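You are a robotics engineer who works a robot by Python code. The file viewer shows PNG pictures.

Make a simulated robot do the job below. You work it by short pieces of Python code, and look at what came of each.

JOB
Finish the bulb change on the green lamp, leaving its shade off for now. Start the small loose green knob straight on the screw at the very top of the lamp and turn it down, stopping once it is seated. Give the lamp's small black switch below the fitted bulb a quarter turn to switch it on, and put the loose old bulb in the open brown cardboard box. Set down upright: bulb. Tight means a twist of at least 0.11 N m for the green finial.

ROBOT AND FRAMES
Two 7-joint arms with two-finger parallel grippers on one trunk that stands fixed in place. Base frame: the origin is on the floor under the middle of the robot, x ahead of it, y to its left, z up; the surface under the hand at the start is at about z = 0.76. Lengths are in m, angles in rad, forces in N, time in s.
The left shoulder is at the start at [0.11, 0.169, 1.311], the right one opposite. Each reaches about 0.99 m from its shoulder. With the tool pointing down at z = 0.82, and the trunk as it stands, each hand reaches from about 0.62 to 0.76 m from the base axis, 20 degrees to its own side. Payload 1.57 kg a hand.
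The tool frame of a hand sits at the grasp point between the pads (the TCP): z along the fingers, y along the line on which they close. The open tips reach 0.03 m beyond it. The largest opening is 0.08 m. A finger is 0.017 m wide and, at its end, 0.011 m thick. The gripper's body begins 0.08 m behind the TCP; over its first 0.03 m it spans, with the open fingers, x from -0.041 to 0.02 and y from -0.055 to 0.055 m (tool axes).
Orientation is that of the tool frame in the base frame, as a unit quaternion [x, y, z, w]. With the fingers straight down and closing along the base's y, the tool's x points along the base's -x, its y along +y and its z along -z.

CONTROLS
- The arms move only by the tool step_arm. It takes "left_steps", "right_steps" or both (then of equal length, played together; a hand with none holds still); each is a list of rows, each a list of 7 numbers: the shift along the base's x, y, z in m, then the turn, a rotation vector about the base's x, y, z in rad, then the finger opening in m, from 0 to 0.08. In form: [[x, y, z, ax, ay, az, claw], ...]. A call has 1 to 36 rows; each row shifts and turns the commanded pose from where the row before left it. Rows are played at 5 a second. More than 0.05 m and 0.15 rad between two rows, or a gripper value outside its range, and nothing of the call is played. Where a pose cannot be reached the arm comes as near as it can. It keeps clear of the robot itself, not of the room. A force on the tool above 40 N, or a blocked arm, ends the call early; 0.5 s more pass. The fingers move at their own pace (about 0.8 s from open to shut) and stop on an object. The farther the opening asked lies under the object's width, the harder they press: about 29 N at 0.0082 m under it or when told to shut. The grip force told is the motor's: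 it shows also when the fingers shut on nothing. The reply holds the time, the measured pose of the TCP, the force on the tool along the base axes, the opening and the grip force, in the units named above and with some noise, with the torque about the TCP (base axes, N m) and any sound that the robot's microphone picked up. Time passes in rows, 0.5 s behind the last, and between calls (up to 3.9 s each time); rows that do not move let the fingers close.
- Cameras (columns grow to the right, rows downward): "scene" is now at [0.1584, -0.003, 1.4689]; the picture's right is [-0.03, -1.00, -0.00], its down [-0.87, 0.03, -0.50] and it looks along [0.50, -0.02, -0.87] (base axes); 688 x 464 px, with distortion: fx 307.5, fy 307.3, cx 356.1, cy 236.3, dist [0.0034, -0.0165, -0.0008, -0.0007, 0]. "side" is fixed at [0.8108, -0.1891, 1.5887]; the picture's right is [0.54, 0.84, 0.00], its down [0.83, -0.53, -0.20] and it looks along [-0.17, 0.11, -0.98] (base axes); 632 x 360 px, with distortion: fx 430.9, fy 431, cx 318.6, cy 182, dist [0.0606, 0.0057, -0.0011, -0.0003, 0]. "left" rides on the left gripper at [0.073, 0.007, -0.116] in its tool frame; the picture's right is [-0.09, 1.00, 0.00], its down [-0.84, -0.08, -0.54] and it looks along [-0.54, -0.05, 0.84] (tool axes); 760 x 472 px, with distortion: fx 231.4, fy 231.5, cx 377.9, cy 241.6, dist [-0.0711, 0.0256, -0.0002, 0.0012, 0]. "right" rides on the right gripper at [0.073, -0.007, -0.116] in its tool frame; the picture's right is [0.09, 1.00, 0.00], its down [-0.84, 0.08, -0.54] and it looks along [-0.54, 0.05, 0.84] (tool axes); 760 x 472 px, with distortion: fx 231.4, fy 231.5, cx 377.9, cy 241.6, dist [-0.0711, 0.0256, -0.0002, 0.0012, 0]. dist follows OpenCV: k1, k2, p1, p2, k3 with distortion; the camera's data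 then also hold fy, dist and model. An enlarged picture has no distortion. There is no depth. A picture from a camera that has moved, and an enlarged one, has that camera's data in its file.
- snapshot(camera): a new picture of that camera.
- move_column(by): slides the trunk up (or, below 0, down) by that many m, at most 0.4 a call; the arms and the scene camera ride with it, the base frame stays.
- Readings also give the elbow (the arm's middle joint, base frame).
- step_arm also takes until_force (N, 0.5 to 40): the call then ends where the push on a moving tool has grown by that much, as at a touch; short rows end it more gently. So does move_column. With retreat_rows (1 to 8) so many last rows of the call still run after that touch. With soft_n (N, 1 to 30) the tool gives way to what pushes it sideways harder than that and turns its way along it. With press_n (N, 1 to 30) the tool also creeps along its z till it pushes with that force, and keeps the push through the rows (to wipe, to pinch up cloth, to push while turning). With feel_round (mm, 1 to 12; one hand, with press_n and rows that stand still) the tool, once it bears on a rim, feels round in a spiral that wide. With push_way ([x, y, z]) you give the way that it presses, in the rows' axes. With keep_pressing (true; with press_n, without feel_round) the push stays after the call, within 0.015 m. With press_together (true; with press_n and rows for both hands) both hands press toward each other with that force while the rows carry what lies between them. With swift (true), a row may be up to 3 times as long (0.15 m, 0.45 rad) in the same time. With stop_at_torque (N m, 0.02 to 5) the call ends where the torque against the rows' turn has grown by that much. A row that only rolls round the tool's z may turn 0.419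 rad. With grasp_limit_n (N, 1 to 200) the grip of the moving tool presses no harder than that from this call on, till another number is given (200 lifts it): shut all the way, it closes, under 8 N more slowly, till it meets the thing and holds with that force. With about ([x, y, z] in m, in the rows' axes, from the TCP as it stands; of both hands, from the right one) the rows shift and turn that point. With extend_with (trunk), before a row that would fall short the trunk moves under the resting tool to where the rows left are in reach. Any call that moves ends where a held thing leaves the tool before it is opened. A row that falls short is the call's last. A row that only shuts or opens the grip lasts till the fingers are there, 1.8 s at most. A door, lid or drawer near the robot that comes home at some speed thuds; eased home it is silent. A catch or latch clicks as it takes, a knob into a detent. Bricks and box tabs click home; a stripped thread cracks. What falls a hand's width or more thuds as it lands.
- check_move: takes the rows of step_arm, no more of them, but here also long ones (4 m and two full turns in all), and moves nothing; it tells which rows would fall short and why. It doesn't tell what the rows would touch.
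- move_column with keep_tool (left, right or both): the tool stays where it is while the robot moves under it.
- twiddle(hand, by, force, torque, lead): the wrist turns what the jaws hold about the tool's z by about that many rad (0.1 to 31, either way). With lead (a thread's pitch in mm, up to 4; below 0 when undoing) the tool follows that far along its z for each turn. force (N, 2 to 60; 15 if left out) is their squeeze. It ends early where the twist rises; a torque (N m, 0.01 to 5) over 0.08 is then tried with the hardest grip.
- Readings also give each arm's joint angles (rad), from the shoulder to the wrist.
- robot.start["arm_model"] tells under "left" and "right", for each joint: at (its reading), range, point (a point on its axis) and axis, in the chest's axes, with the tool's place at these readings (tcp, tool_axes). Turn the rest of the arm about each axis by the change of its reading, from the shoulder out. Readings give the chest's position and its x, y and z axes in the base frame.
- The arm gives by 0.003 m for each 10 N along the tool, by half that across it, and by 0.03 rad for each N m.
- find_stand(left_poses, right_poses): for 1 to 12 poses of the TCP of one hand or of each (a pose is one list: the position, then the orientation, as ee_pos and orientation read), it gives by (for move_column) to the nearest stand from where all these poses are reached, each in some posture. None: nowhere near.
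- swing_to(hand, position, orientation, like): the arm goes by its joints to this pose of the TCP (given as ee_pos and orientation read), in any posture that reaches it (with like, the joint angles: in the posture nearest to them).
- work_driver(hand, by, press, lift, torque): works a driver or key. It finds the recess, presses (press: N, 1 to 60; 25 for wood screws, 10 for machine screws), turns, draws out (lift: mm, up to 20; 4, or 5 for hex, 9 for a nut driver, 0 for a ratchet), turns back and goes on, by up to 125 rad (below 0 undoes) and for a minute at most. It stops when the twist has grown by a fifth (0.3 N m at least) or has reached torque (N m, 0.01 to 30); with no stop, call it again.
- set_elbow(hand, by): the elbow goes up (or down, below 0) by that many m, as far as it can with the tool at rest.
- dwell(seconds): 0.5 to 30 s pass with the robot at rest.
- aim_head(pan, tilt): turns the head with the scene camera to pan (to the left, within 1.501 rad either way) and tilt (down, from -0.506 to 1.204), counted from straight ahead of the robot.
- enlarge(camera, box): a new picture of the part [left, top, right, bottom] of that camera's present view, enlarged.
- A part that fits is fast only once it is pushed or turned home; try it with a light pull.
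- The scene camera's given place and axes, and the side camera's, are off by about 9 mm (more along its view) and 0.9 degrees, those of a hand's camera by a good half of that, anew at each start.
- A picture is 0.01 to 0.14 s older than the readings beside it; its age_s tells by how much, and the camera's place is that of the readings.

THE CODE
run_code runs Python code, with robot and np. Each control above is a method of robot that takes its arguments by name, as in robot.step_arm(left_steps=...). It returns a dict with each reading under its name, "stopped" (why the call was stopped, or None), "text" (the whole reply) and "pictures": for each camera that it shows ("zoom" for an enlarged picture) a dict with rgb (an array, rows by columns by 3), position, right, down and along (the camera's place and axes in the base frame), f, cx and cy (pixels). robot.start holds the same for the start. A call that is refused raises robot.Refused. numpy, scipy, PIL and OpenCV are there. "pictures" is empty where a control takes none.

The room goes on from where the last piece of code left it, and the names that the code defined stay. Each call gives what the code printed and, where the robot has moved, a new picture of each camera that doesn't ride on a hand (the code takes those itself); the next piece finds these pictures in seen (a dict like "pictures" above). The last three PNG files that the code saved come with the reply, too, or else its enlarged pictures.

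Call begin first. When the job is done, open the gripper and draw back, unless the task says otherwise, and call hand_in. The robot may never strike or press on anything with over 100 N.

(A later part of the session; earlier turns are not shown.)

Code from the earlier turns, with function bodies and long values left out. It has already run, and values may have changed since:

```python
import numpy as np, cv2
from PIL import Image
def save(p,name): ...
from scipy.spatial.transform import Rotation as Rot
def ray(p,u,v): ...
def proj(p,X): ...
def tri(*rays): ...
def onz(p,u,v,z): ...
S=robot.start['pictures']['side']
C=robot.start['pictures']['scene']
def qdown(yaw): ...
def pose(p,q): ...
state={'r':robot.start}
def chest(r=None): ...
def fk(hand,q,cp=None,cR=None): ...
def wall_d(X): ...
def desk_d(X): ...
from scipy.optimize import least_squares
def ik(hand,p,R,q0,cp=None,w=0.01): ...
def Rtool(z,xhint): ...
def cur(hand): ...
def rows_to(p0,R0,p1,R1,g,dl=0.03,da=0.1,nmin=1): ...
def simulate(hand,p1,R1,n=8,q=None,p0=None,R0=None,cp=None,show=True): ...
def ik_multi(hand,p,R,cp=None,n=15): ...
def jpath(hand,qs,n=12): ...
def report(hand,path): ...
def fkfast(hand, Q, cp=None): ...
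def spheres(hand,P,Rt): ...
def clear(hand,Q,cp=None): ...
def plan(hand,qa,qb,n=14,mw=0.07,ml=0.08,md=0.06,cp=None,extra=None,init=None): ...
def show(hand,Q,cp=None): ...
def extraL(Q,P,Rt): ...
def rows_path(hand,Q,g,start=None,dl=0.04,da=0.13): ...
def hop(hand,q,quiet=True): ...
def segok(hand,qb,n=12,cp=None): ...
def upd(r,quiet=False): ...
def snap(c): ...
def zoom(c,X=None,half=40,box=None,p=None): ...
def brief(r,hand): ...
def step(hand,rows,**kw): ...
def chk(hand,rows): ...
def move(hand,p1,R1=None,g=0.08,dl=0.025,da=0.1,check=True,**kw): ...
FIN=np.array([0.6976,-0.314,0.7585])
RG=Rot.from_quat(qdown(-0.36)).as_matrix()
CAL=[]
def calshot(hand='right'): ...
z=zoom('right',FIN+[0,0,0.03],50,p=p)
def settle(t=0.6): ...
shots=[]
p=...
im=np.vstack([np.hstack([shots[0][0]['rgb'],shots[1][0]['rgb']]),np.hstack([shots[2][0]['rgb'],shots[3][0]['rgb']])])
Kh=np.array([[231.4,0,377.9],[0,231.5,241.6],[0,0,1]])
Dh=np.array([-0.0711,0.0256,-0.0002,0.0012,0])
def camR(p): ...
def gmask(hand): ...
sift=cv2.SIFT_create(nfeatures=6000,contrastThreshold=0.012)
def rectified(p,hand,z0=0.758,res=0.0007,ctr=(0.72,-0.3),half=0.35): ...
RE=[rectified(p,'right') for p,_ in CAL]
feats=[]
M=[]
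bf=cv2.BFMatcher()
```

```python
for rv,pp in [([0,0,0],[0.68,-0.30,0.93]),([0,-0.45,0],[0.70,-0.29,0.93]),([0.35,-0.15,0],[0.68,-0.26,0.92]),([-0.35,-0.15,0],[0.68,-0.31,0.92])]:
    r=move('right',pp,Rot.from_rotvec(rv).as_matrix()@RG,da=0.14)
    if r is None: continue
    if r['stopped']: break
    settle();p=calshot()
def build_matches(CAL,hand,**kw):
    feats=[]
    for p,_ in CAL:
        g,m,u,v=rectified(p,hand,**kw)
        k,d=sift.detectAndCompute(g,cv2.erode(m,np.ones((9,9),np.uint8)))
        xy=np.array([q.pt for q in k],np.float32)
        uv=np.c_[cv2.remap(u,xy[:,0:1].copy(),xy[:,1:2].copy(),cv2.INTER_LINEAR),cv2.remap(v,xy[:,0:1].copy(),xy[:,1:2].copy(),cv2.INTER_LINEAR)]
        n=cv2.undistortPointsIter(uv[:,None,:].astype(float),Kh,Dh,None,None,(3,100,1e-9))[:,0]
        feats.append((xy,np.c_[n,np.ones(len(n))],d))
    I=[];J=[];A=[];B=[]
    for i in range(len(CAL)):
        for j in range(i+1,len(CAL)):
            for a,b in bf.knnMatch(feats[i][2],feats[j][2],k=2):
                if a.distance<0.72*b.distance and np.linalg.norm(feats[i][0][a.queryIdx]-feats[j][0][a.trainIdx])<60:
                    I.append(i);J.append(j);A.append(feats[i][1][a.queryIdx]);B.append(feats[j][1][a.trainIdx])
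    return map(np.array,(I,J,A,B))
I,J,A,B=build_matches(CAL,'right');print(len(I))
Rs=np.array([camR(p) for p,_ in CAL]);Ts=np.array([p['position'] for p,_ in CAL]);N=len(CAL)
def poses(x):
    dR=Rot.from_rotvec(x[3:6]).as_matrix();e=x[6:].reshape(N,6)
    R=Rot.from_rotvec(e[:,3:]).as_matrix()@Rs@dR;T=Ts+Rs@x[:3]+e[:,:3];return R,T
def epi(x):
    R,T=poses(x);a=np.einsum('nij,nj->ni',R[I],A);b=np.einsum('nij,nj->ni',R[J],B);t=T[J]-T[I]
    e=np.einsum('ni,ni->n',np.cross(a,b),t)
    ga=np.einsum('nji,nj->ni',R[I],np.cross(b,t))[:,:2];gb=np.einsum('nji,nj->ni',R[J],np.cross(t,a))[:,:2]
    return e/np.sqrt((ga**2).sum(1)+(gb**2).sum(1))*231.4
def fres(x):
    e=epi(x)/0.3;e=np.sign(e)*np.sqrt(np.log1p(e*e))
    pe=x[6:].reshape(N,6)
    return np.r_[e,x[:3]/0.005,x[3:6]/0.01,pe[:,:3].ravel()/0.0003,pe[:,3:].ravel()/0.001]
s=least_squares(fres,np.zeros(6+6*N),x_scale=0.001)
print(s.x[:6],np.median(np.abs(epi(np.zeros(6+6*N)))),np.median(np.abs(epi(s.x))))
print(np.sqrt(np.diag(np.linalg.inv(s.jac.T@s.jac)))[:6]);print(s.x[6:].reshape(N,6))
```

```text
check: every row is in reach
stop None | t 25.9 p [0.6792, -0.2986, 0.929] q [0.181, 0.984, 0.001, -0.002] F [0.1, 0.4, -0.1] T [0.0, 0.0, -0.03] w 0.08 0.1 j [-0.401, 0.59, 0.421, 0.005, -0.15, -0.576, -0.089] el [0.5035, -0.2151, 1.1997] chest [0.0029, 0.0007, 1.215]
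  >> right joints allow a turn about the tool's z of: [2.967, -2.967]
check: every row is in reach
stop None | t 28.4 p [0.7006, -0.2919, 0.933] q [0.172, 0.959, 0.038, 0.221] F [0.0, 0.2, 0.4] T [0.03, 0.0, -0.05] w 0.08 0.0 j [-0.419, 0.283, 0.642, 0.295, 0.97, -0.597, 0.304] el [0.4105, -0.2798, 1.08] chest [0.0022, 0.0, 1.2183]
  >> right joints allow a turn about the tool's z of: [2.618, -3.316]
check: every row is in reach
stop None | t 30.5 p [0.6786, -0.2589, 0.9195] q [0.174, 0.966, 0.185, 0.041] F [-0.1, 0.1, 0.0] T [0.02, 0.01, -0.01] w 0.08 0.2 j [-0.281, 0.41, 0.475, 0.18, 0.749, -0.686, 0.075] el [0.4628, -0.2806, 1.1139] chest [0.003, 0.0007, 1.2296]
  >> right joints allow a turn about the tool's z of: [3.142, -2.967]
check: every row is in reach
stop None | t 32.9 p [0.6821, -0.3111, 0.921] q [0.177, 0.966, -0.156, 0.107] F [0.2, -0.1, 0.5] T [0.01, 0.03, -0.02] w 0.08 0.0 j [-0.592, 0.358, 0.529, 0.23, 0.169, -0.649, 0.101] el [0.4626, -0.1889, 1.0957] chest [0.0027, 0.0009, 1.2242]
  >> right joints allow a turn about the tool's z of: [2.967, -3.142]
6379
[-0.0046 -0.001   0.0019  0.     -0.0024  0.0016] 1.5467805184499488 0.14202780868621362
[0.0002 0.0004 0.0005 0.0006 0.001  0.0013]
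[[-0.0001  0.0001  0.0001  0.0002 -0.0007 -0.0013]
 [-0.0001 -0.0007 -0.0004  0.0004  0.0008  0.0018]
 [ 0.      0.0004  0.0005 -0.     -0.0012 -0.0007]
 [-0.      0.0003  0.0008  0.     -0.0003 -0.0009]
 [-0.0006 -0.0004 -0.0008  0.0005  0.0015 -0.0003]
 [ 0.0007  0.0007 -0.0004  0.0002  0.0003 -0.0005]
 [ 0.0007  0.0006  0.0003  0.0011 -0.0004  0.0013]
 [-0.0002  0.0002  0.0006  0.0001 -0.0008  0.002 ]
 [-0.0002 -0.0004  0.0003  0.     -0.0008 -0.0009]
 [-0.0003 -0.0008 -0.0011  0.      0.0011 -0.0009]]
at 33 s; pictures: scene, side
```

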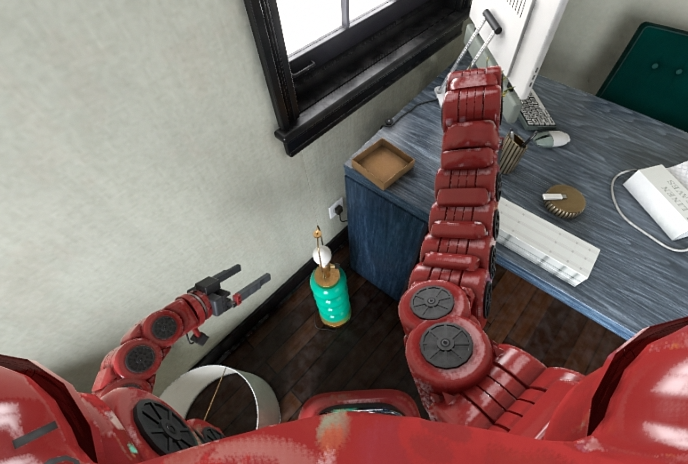

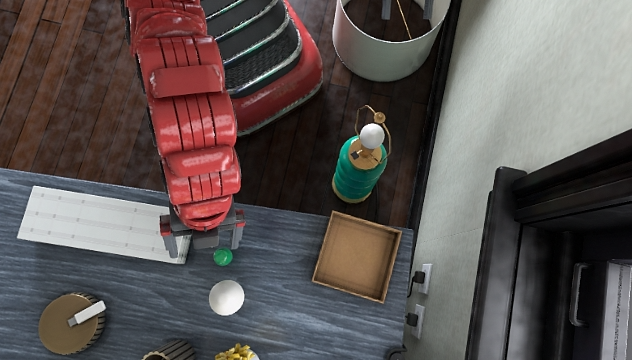

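```python
CORR={'right':s.x[:6].copy(),'left':np.zeros(6)}
def fix(p,hand):
    R=camR(p);x=CORR[hand];R2=R@Rot.from_rotvec(x[3:]).as_matrix()
    return {**p,'position':np.array(p['position'])+R@x[:3],'right':R2[:,0],'down':R2[:,1],'along':R2[:,2]}
Rb,Tb=poses(s.x)
CP=[{**CAL[i][0],'position':Tb[i],'right':Rb[i][:,0],'down':Rb[i][:,1],'along':Rb[i][:,2]} for i in range(N)]
# desk height
e=np.abs(epi(s.x));zs=[]
for k in np.where(e<0.2)[0][::3]:
    if np.linalg.norm(Tb[I[k]]-Tb[J[k]])<0.07: continue
    a=Rb[I[k]]@A[k];b=Rb[J[k]]@B[k]
    zs.append(tri((Tb[I[k]],a/np.linalg.norm(a)),(Tb[J[k]],b/np.linalg.norm(b)))[0])
zs=np.array(zs);m=np.abs(zs[:,2]-0.758)<0.008;print('desk z',np.median(zs[m,2]),zs[m,2].std(),m.sum(),len(zs))
def green_mask(p,X,rad=25):
    u,v=proj(p,X);im=p['rgb'].astype(float)
    sc=im[...,1]-np.maximum(im[...,0],im[...,2])
    yy,xx=np.mgrid[:im.shape[0],:im.shape[1]]
    m=((sc>14)&((xx-u)**2+(yy-v)**2<rad**2)).astype(np.uint8)
    n,lab,st,_=cv2.connectedComponentsWithStats(m);k=1+np.argmax(st[1:,4])
    hull=cv2.convexHull(np.argwhere(lab==k)[:,::-1].astype(np.int32));mm=cv2.moments(hull)
    return mm['m10']/mm['m00'],mm['m01']/mm['m00'],mm['m00']
rays=[]
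for p in CP:
    u,v,a=green_mask(p,FIN+[0,0,0.04]);rays.append(ray(p,u,v));print(round(u,1),round(v,1),a)
FC,e=tri(*rays);print(FC,e)
```

```text
desk z 0.7610025672120926 0.0014493814036964517 633 685
389.0 210.1 347.0
384.1 185.5 664.0
372.3 180.6 689.0
371.6 174.6 740.5
389.6 182.5 712.5
394.8 178.2 740.5
371.3 199.5 659.5
340.4 128.3 1040.5
288.5 216.3 603.0
416.4 170.9 924.0
[ 0.7002 -0.3181  0.8019] [0.0007, 0.0004, 0.0004, 0.0004, 0.0006, 0.0001, 0.0009, 0.0003, 0.0029, 0.0002]
at 33 s; pictures: none, as the robot has not moved
```

```python
def avgpose(hand,n=3):
    ps=[];qs=[]
    for i in range(n):
        r=settle(0.5);ps.append(r[hand+'_ee_pos']);qs.append(r[hand+'_orientation'])
    p=np.mean(ps,0);R=Rot.from_quat(qs).mean()
    state['r'][hand+'_ee_pos']=list(p);state['r'][hand+'_orientation']=list(R.as_quat())
    return p,R.as_matrix()
def fine(hand,p1,R1,g,it=2,tol=0.0005):
    for i in range(it+1):
        p,R=avgpose(hand,2);dp=np.array(p1)-p;dr=Rot.from_matrix(R1@R.T).as_rotvec()
        if (np.linalg.norm(dp)<tol and np.linalg.norm(dr)<0.005) or i==it: break
        r=robot.step_arm(**{hand+'_steps':rows_to(p,R,p1,R1,g,0.01,0.05)});upd(r,True)
        if r['stopped']: print(r['text']);break
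    print('fine err',dp*1000,dr)
    return p,R
r=move('right',[0.7002,-0.3181,0.875],RG,g=0.056,dl=0.02)
fine('right',[0.7002,-0.3181,0.875],RG,0.056)
p=fix(snap('right'),'right');save(p,'a.png')
z=fix(zoom('right',FC,50,p=p),'right')
im=z['rgb'].copy()
for dz in [-0.04,0,0.02]:
    u,v=proj(z,FC+[0,0,dz]);cv2.drawMarker(im,(int(u),int(v)),(255,0,0),cv2.MARKER_CROSS,14,1)
Image.fromarray(im).save('b.png')
```

```text
check: every row is in reach
stop None | t 34.9 p [0.6986, -0.3177, 0.8737] q [0.18, 0.984, -0.001, -0.003] F [0.8, 0.0, -1.3] T [0.01, -0.01, 0.01] w 0.056 0.0 j [-0.091, 0.539, 0.232, -0.002, -0.023, -0.536, -0.014] el [0.5189, -0.2505, 1.1634] chest [0.0037, 0.0002, 1.2258]
  >> right joints allow a turn about the tool's z of: [2.967, -3.142]
fine err [-1.5  0.2  0.4] [-0.0016  0.0023  0.0061]
at 39 s; pictures: scene, side, a.png, b.png
```

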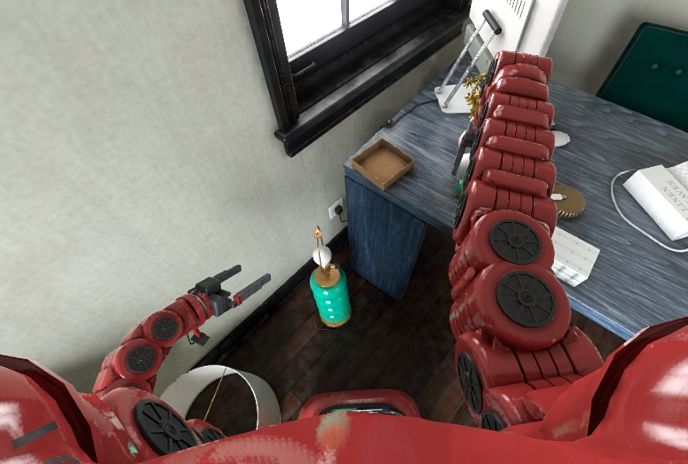

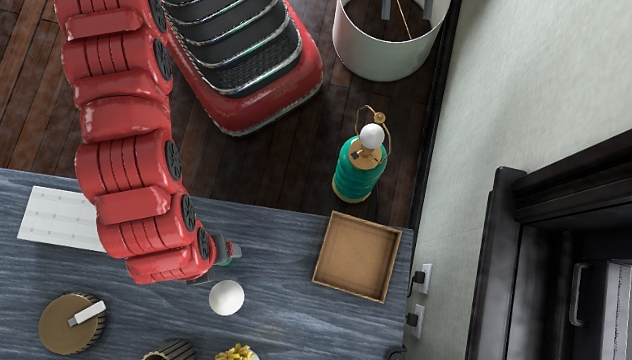

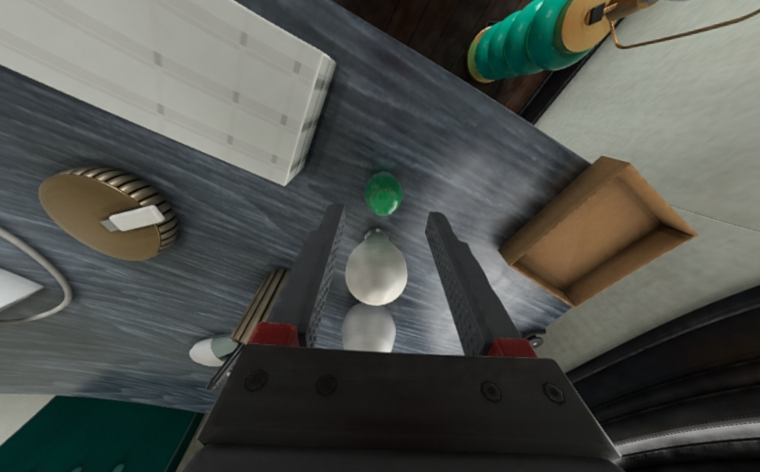

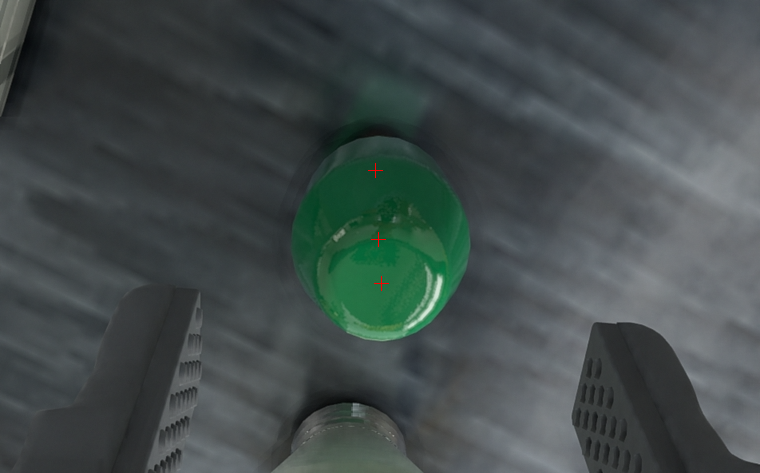

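```python
r=move('right',[0.7002,-0.3181,0.8005],RG,g=0.056,dl=0.012,until_force=5)
p,R=fine('right',[0.7002,-0.3181,0.8005],RG,0.056,it=3)
p=fix(snap('right'),'right');save(p,'a.png')
z=fix(zoom('right',FC,60,p=p),'right')
im=z['rgb'].copy()
pt,Rt=cur('right')
for dz in [-0.02,0,0.04]:
    u,v=proj(z,pt+Rt[:,2]*dz);cv2.drawMarker(im,(int(u),int(v)),(255,0,0),cv2.MARKER_CROSS,14,1)
Image.fromarray(im).save('b.png')
save(zoom('left',box=[200,195,300,257]),'c.png')
```

```text
check: every row is in reach
stop None | t 42.6 p [0.7002, -0.3161, 0.8001] q [0.177, 0.984, 0.0, -0.001] F [-0.3, -0.9, 0.1] T [-0.05, 0.0, -0.02] w 0.056 0.0 j [0.178, 0.485, 0.047, 0.01, 0.01, -0.499, 0.087] el [0.5152, -0.2667, 1.1063] chest [0.0039, -0.0002, 1.2258]
  >> right joints allow a turn about the tool's z of: [2.793, -3.142]
fine err [0.   0.55 0.6 ] [ 0.0082  0.0005 -0.0001]
at 50 s; pictures: scene, side, a.png, b.png, c.png
```

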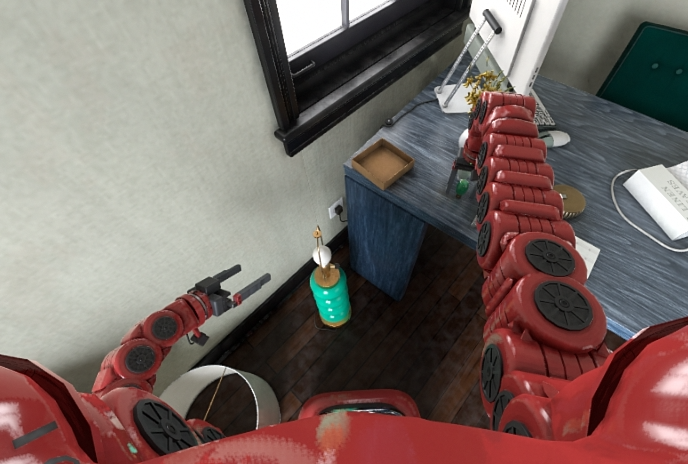

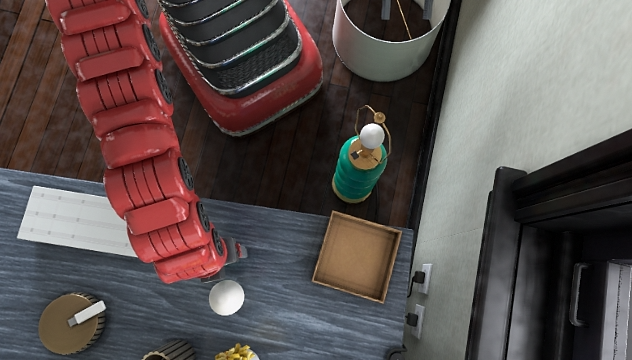

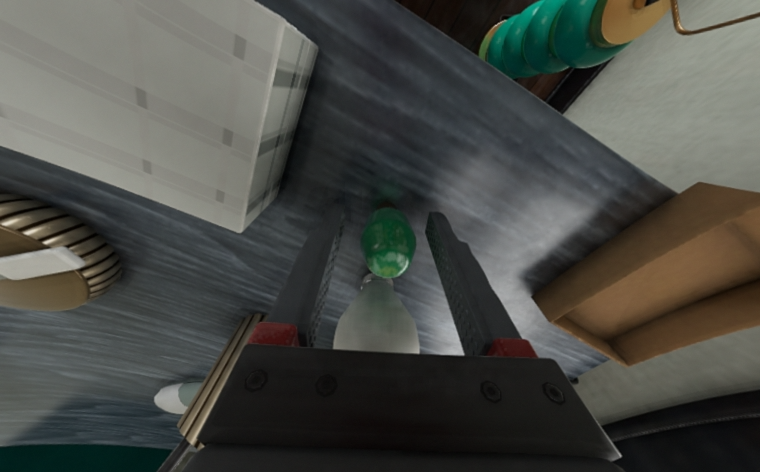

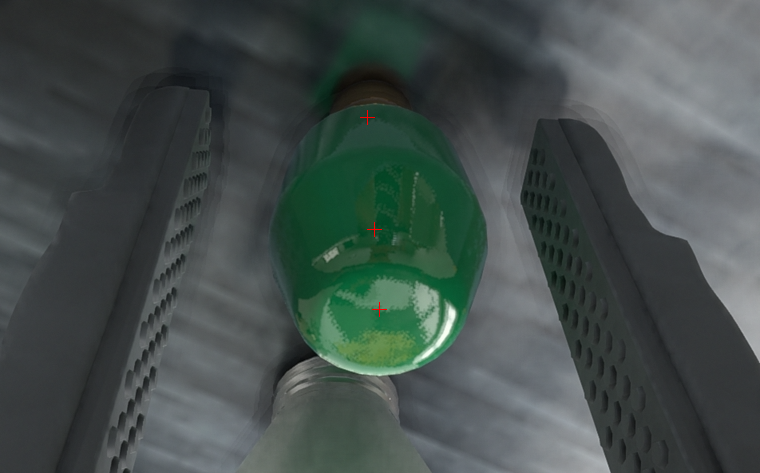

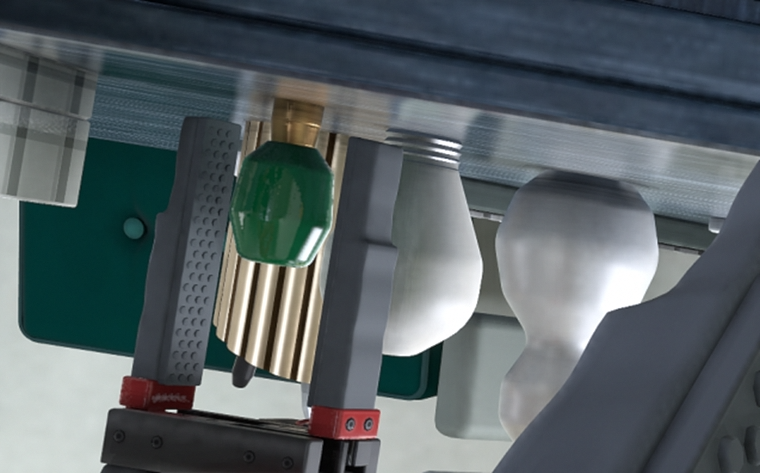

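```python
Z=lambda g,n=1:[[0,0,0,0,0,0,g] for _ in range(n)]
r=step('right',Z(0.048)+Z(0.042)+Z(0.042))
r=step('right',Z(0.037)+Z(0.033)+Z(0.029)+Z(0.025)+Z(0.0,3),grasp_limit_n=15)
PG,RGm=avgpose('right');print(PG,Rot.from_matrix(RGm@RG.T).as_rotvec())
p=fix(snap('right'),'right')
z=fix(zoom('right',FC,60,p=p),'right');ZG=z
im=z['rgb'].copy()
for dz in [-0.02,0,0.04]:
    u,v=proj(z,PG+RGm[:,2]*dz);cv2.drawMarker(im,(int(u),int(v)),(255,0,0),cv2.MARKER_CROSS,14,1)
Image.fromarray(im).save('b.png')
save(zoom('left',box=[200,195,300,257]),'c.png')
```

```text
stop None | t 51.4 p [0.7002, -0.3191, 0.7997] q [0.179, 0.984, -0.004, -0.001] F [0.4, 0.3, 0.9] T [0.04, 0.01, 0.0] w 0.042 0.2 j [0.26, 0.475, -0.009, 0.035, -0.01, -0.518, 0.12] el [0.5146, -0.273, 1.0938] chest [0.0028, -0.0002, 1.2216]
  >> right joints allow a turn about the tool's z of: [2.793, -3.142]
stop None | t 54.4 p [0.6992, -0.3189, 0.7998] q [0.179, 0.984, -0.002, 0.002] F [0.0, -0.1, -0.3] T [0.03, -0.03, -0.04] w 0.0316 14.1 j [0.264, 0.45, -0.01, 0.073, -0.009, -0.546, 0.119] el [0.5084, -0.2693, 1.0849] chest [0.0029, -0.0002, 1.2216]
  >> right joints allow a turn about the tool's z of: [2.793, -3.142]
[ 0.6992 -0.3189  0.7998] [-0.0047 -0.0032  0.0001]
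at 56 s; pictures: scene, side, b.png, c.png
```

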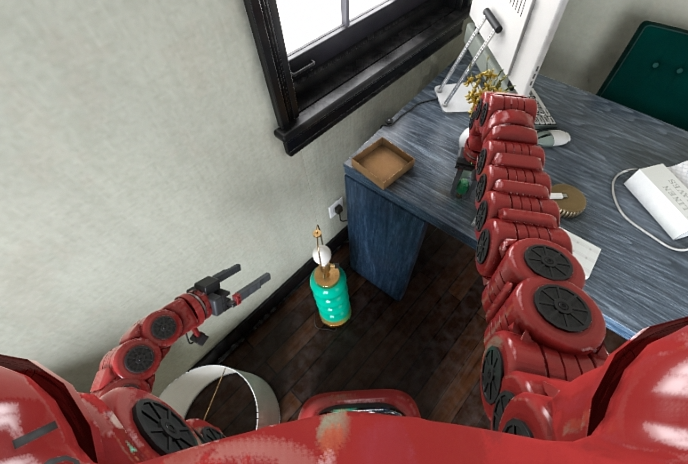

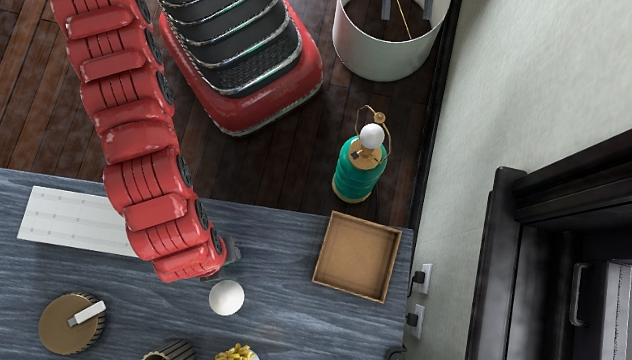

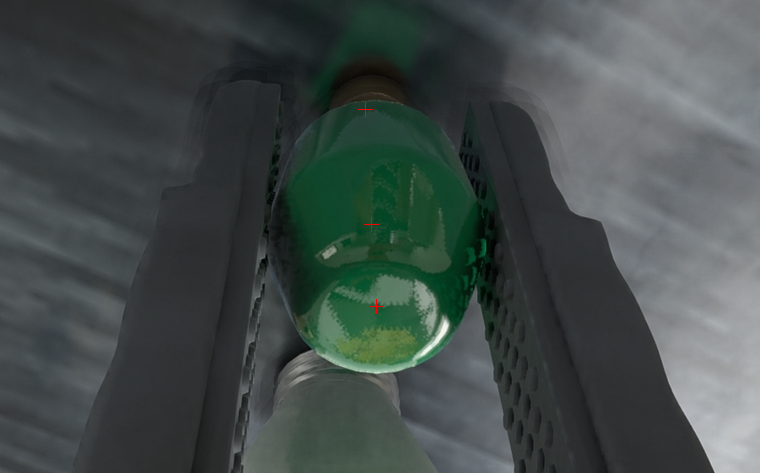

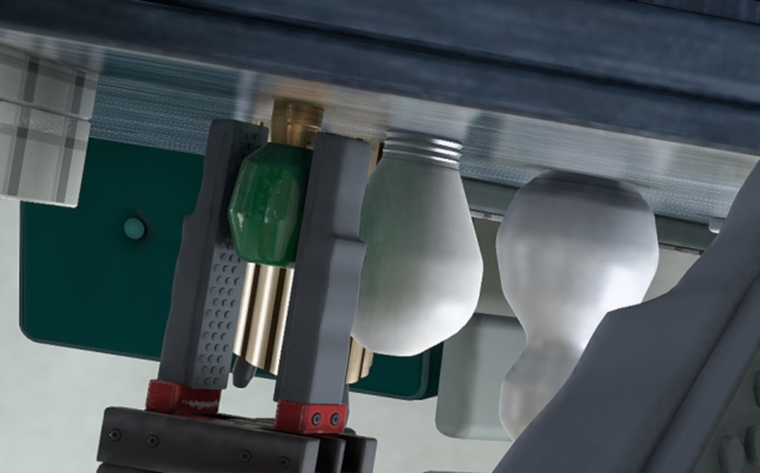

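```python
r=move('right',PG+[0,0,0.075],RGm,g=0.0,dl=0.012)
p0,R0=cur('right')
for yaw in [-0.36,0,0.5,1.0]:
    R1=Rot.from_quat(qdown(yaw)).as_matrix()
    rows=rows_to(p0,R0,[0.613,0.092,0.86],R1,0.0)+rows_to(np.array([0.613,0.092,0.86]),R1,[0.613,0.092,0.76],R1,0.0)
    print(yaw);chk('right',rows)
p=fix(snap('right'),'right')
z=fix(zoom('right',p0,60,p=p),'right');save(z,'a.png')
```

```text
check: every row is in reach
stop None | t 58.5 p [0.7, -0.3188, 0.877] q [0.179, 0.984, -0.002, 0.002] F [0.9, -0.1, -0.1] T [-0.03, 0.06, -0.01] w 0.0316 13.6 j [0.262, 0.456, -0.009, 0.145, -0.007, -0.646, 0.115] el [0.507, -0.2702, 1.1128] chest [0.0029, -0.0002, 1.2216]
  >> right joints allow a turn about the tool's z of: [2.967, -3.142]
-0.36
check: every row is in reach
0
check: every row is in reach
0.5
check: every row is in reach
1.0
check: every row is in reach
at 58 s; pictures: scene, side, a.png
```

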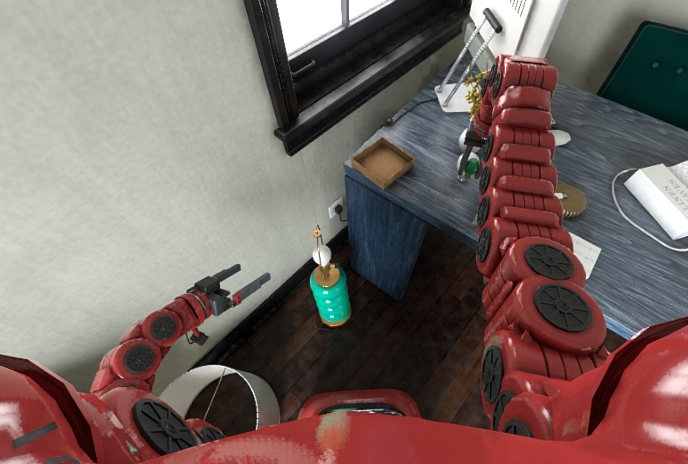

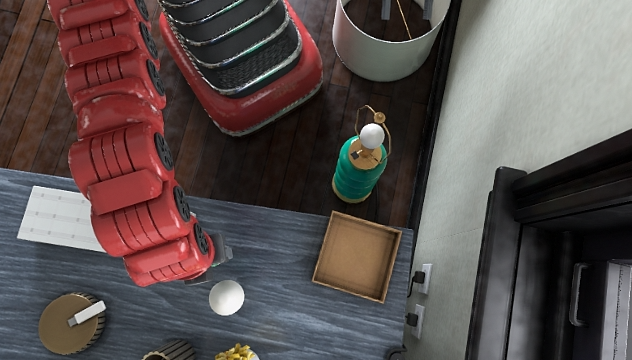

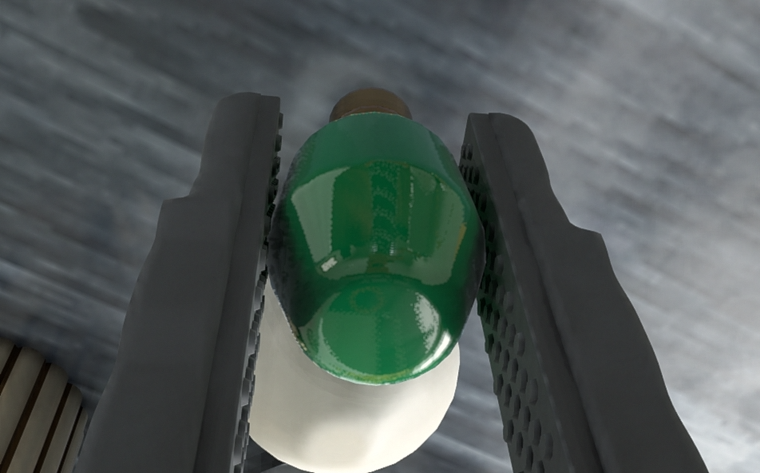

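```python
RA=Rot.from_quat(qdown(-0.7)).as_matrix()
p0,R0=cur('right')
rows=rows_to(p0,R0,[0.65,-0.15,0.875],R0,0.0,0.025)+rows_to(np.array([0.65,-0.15,0.875]),R0,[0.613,0.092,0.84],RA,0.0,0.025)
if chk('right',rows): r=step('right',rows)
settle()
Lc=snap('left');save(Lc,'a.png')
Lc_z=zoom('left',[0.613,0.092,0.79],50,p=Lc);save(Lc_z,'b.png')
p=fix(snap('right'),'right')
Ra_z=fix(zoom('right',[0.613,0.092,0.77],50,p=p),'right');save(Ra_z,'c.png')
```

```text
check: every row is in reach
stop None | t 63.3 p [0.617, 0.0904, 0.8374] q [0.344, 0.939, 0.002, 0.0] F [-0.4, -0.9, 0.1] T [0.0, 0.01, -0.01] w 0.0316 13.5 j [0.215, 0.442, -0.466, 0.082, -0.199, -0.579, 1.372] el [0.4598, -0.0308, 1.1063] chest [0.0025, 0.0008, 1.2265]
  >> right joints allow a turn about the tool's z of: [1.745, -4.363]
at 64 s; pictures: scene, side, a.png, b.png, c.png
```

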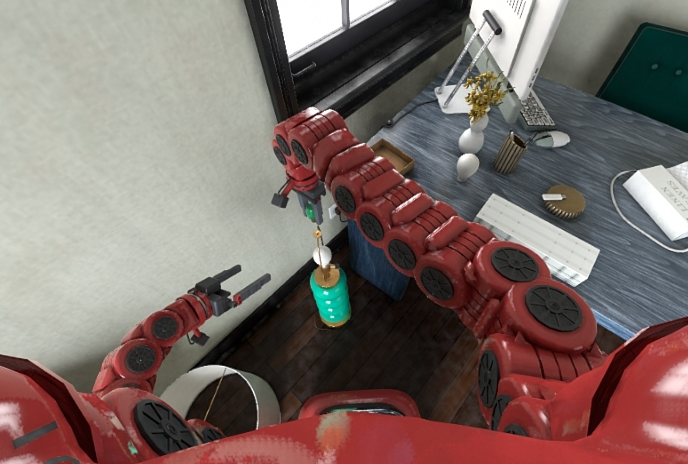

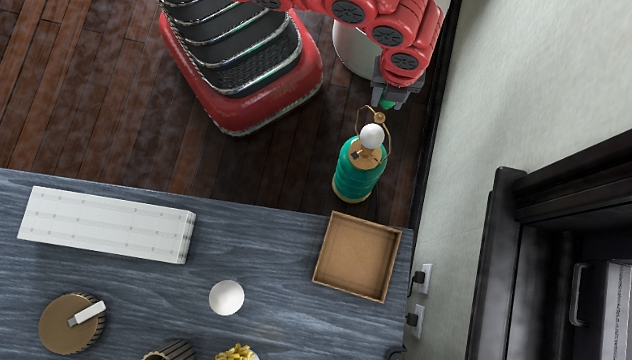

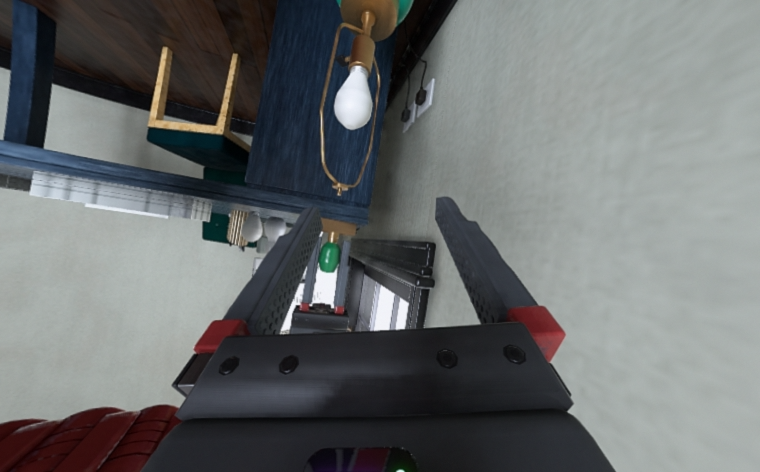

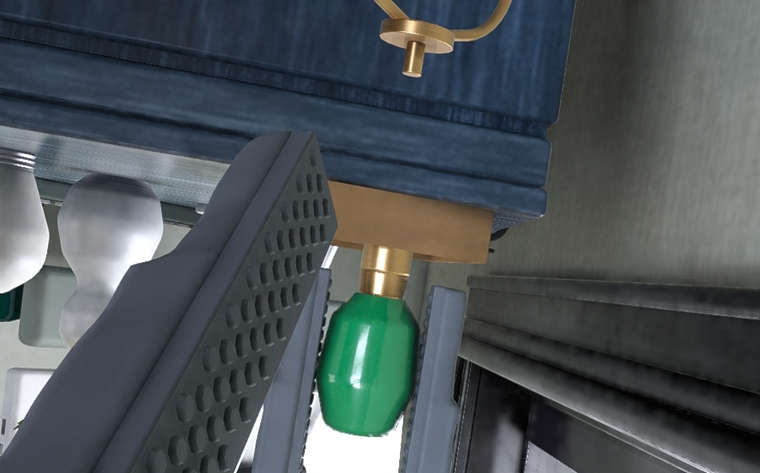

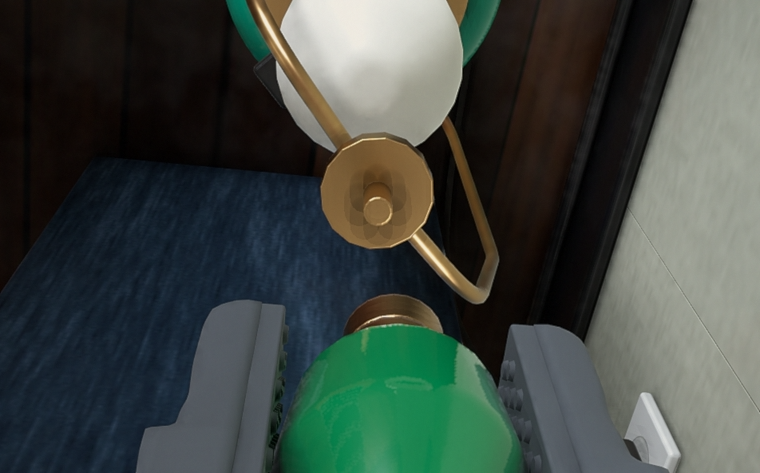

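```python
VR=[];VL=[];VP=[]
for yaw in [-0.7,0.87,2.44]:
    R1=Rot.from_quat(qdown(yaw)).as_matrix()
    r=move('right',[0.614,0.092,0.822],R1,g=0.0,da=0.14)
    if r is None or r['stopped']: break
    VP.append(avgpose('right'))
    p=fix(snap('right'),'right')
    VR.append(fix(zoom('right',[0.613,0.092,0.75],39,p=p),'right'))
    VL.append(zoom('left',[0.614,0.092,0.785],42))
Image.fromarray(np.vstack([np.hstack([a['rgb'],b['rgb']]) for a,b in zip(VR,VL)])).save('a.png')
for p,R in VP: print(p,R[:,2])
```

```text
check: every row is in reach
stop None | t 64.5 p [0.6125, 0.0925, 0.8203] q [0.346, 0.938, -0.004, 0.001] F [0.6, 0.2, -0.4] T [-0.02, 0.01, 0.02] w 0.0316 14.0 j [0.201, 0.438, -0.461, 0.07, -0.213, -0.564, 1.384] el [0.4595, -0.0302, 1.1005] chest [0.0026, 0.001, 1.2265]
  >> right joints allow a turn about the tool's z of: [1.745, -4.363]
check: every row is in reach
stop None | t 68.8 p [0.6116, 0.0923, 0.8243] q [-0.422, 0.906, 0.001, -0.004] F [0.3, -0.1, -0.7] T [0.0, 0.03, 0.01] w 0.0316 13.7 j [0.204, 0.51, -0.459, -0.014, -0.03, -0.499, -0.157] el [0.4703, -0.0317, 1.1324] chest [0.0025, 0.0008, 1.2265]
  >> right joints allow a turn about the tool's z of: [3.316, -2.793]
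check: every row is in reach
stop None | t 73.3 p [0.6172, 0.0936, 0.8206] q [0.939, -0.343, -0.003, 0.001] F [-0.2, 0.4, -0.8] T [0.0, 0.01, 0.01] w 0.0316 13.0 j [0.178, 0.513, -0.443, -0.021, -0.023, -0.49, -1.733] el [0.4752, -0.0296, 1.131] chest [0.0027, 0.0009, 1.2265]
  >> right joints allow a turn about the tool's z of: [4.887, -1.222]
[0.6126 0.0924 0.8207] [-0.0009 -0.0082 -1.    ]
[0.6116 0.0923 0.8244] [-0.0073 -0.0034 -1.    ]
[0.616 0.093 0.82 ] [-0.0044 -0.0005 -1.    ]
at 75 s; pictures: scene, side, a.png
```

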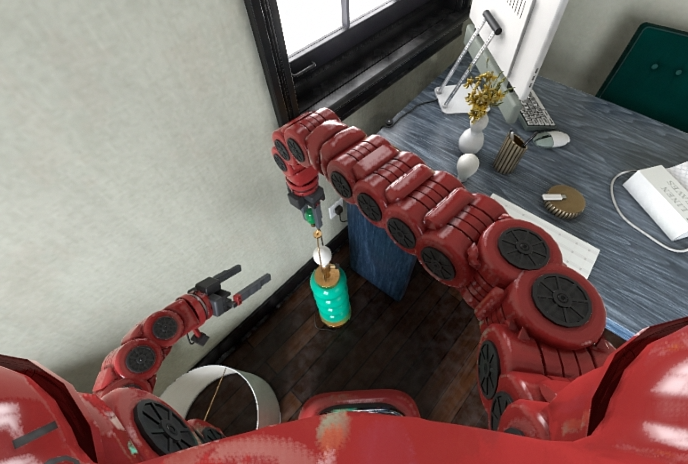

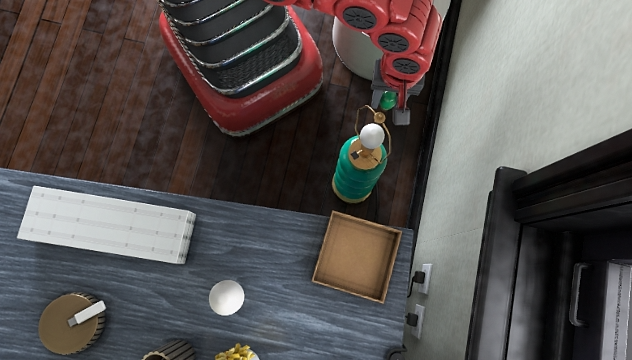

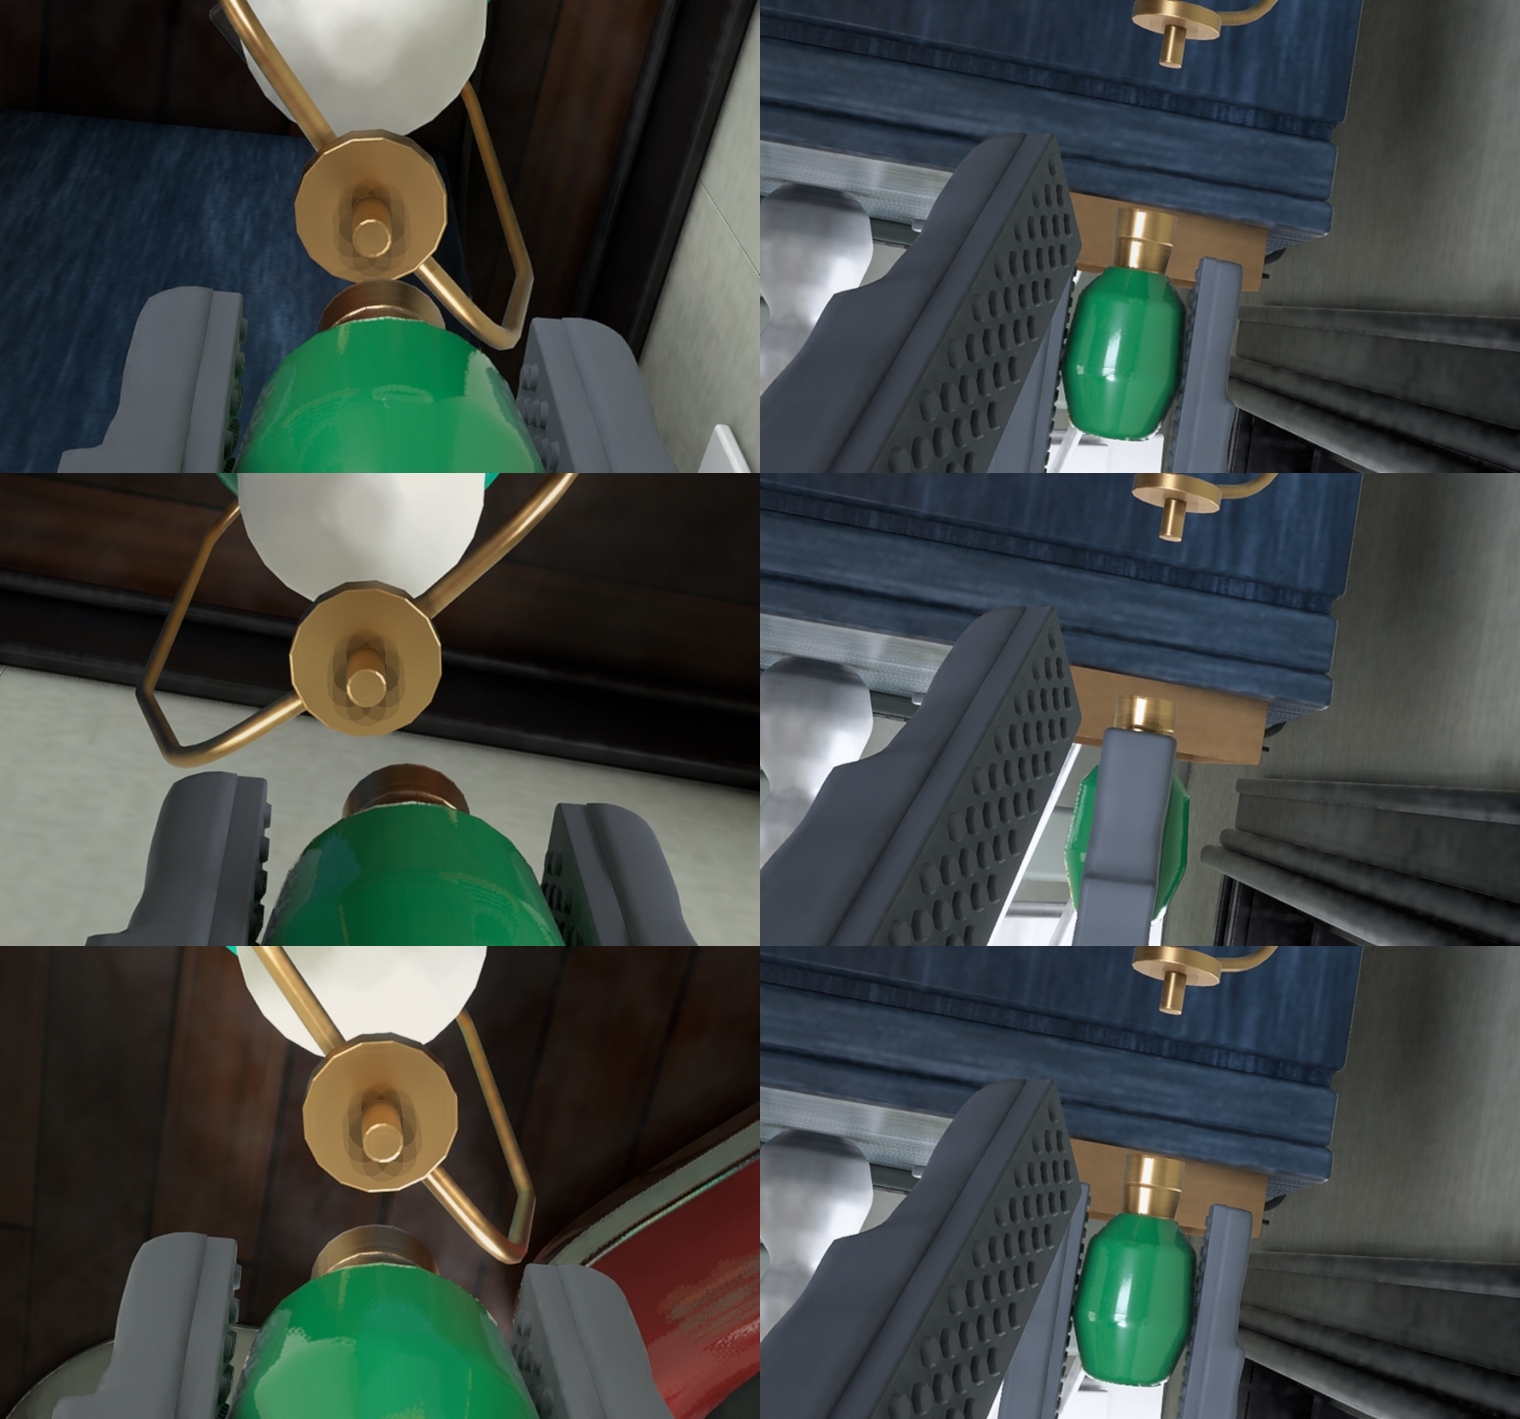

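```python
ST,e=tri(ray(VR[0],371.5,238),ray(VR[1],365.5,214),ray(VR[2],382,196),ray(Ra_z,378,211));print(ST,e)
print('left pred screw',proj(VL[0],ST),'seen 410,65', 'mm/px',np.linalg.norm(VL[0]['position']-ST)/VL[0]['f']*1000)
for (p,R),v,seen_ in zip(VP,VL,[(387,210),(388,224),(396,208)]):
    print(proj(v,p+R[:,2]*0.0388),seen_,proj(v,p-R[:,2]*0.021))
big=np.hstack([cv2.resize(v['rgb'][0:473,290:490],None,fx=2.5,fy=2.5,interpolation=cv2.INTER_CUBIC) for v in VL]);Image.fromarray(big).save('a.png')
```

```text
[0.6154 0.0898 0.7425] [0.0004, 0.0011, 0.0004, 0.001]
left pred screw [403.4957  84.3594] seen 410,65 mm/px 0.2799210889746727
[382.8624 227.0054] (387, 210) [352.075  448.6466]
[377.8907 240.549 ] (388, 224) [347.0438 462.7975]
[393.1562 226.593 ] (396, 208) [361.7911 446.3848]
at 75 s; pictures: a.png
```

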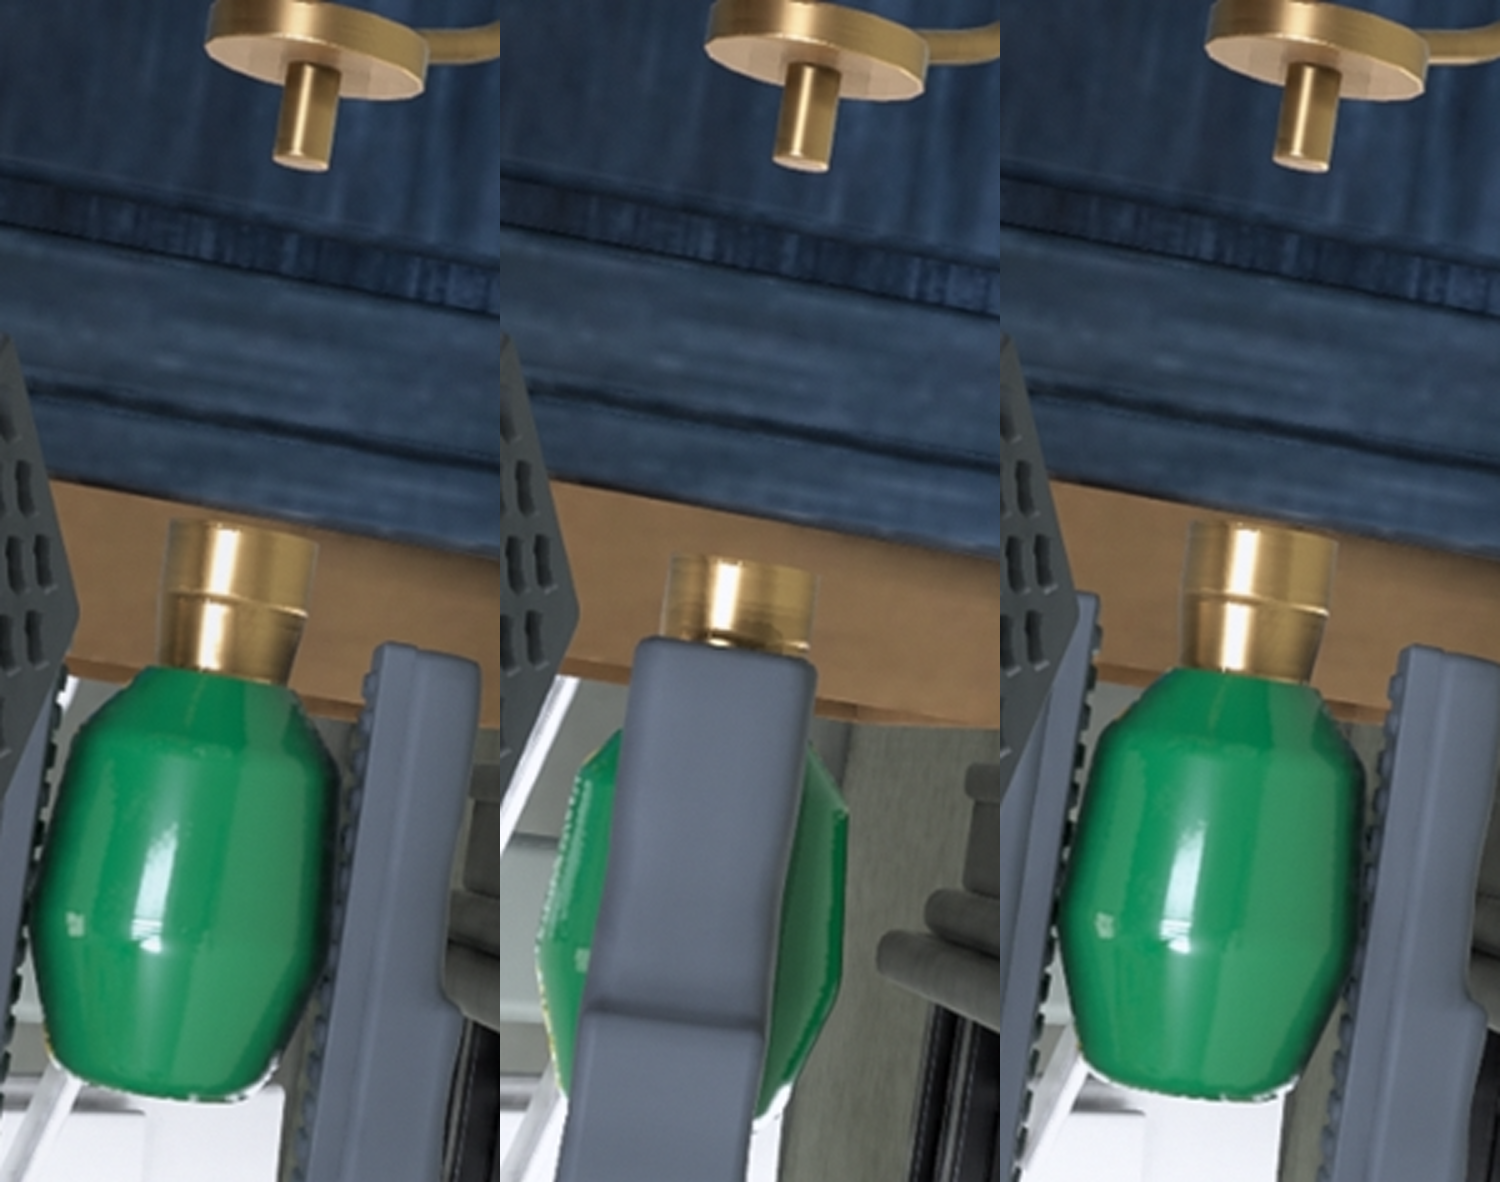

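```python
def RY(y): return Rot.from_quat(qdown(y)).as_matrix()
def views(tag='a.png',zc=0.745,extra=True):
    p,R=avgpose('right',2)
    pr=fix(snap('right'),'right')
    a=fix(zoom('right',[ST[0],ST[1],0.738],39,p=pr),'right')
    b=zoom('left',box=[276,160,402,238])
    c=zoom('scene',[0.608,0.094,0.735],39)
    ca=cv2.resize(a['rgb'][86:386,230:530],None,fx=2,fy=2,interpolation=cv2.INTER_CUBIC)
    cb=cv2.resize(b['rgb'][100:300,280:480],None,fx=3,fy=3,interpolation=cv2.INTER_CUBIC)
    cc=cv2.resize(c['rgb'][157:307,294:394],None,fx=4,fy=4,interpolation=cv2.INTER_CUBIC)
    Image.fromarray(np.hstack([ca,cb,cc])).save(tag);print('pose',p,R[:,2],'F',state['r']['right_ft_force'])
    return a,b,c,p,R
TG=np.array([0.6158,0.0903])
r=move('right',[*TG,0.795],RY(2.44),g=0.0,dl=0.008,until_force=3)
fine('right',[*TG,0.786],RY(2.44),0.0,it=2)
V1=views('a.png')
r=move('right',[*TG,0.787],RY(0.87),g=0.0,da=0.1)
fine('right',[*TG,0.786],RY(0.87),0.0,it=2)
V2=views('b.png')
```

```text
check: every row is in reach
stop None | t 76.4 p [0.6151, 0.0912, 0.7959] q [0.939, -0.343, 0.001, 0.001] F [0.6, 0.3, -1.0] T [-0.01, -0.01, -0.02] w 0.0316 14.5 j [0.15, 0.503, -0.421, -0.033, -0.049, -0.466, -1.742] el [0.4732, -0.0273, 1.115] chest [0.0025, 0.0008, 1.2265]
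  >> right joints allow a turn about the tool's z of: [5.061, -1.222]
fine err [ 0.6  -0.95 -1.7 ] [ 0.0033  0.0031 -0.0011]
pose [0.6153 0.0913 0.7878] [ 0.0031 -0.0033 -1.    ] F [-0.8, -0.5, -0.5]
check: every row is in reach
stop None | t 85.6 p [0.6149, 0.0895, 0.7867] q [-0.418, 0.908, 0.002, 0.001] F [0.1, 0.3, 0.4] T [0.0, -0.01, 0.04] w 0.0316 13.3 j [0.134, 0.511, -0.41, -0.054, -0.024, -0.442, -0.171] el [0.4754, -0.0275, 1.1164] chest [0.0024, 0.0008, 1.2265]
  >> right joints allow a turn about the tool's z of: [3.491, -2.793]
fine err [1.2  1.15 1.  ] [-0.0036 -0.0017  0.0053]
pose [0.6146 0.0892 0.785 ] [-0.0017  0.0036 -1.    ] F [-0.1, 0.2, -0.8]
at 91 s; pictures: scene, side, a.png, b.png
```

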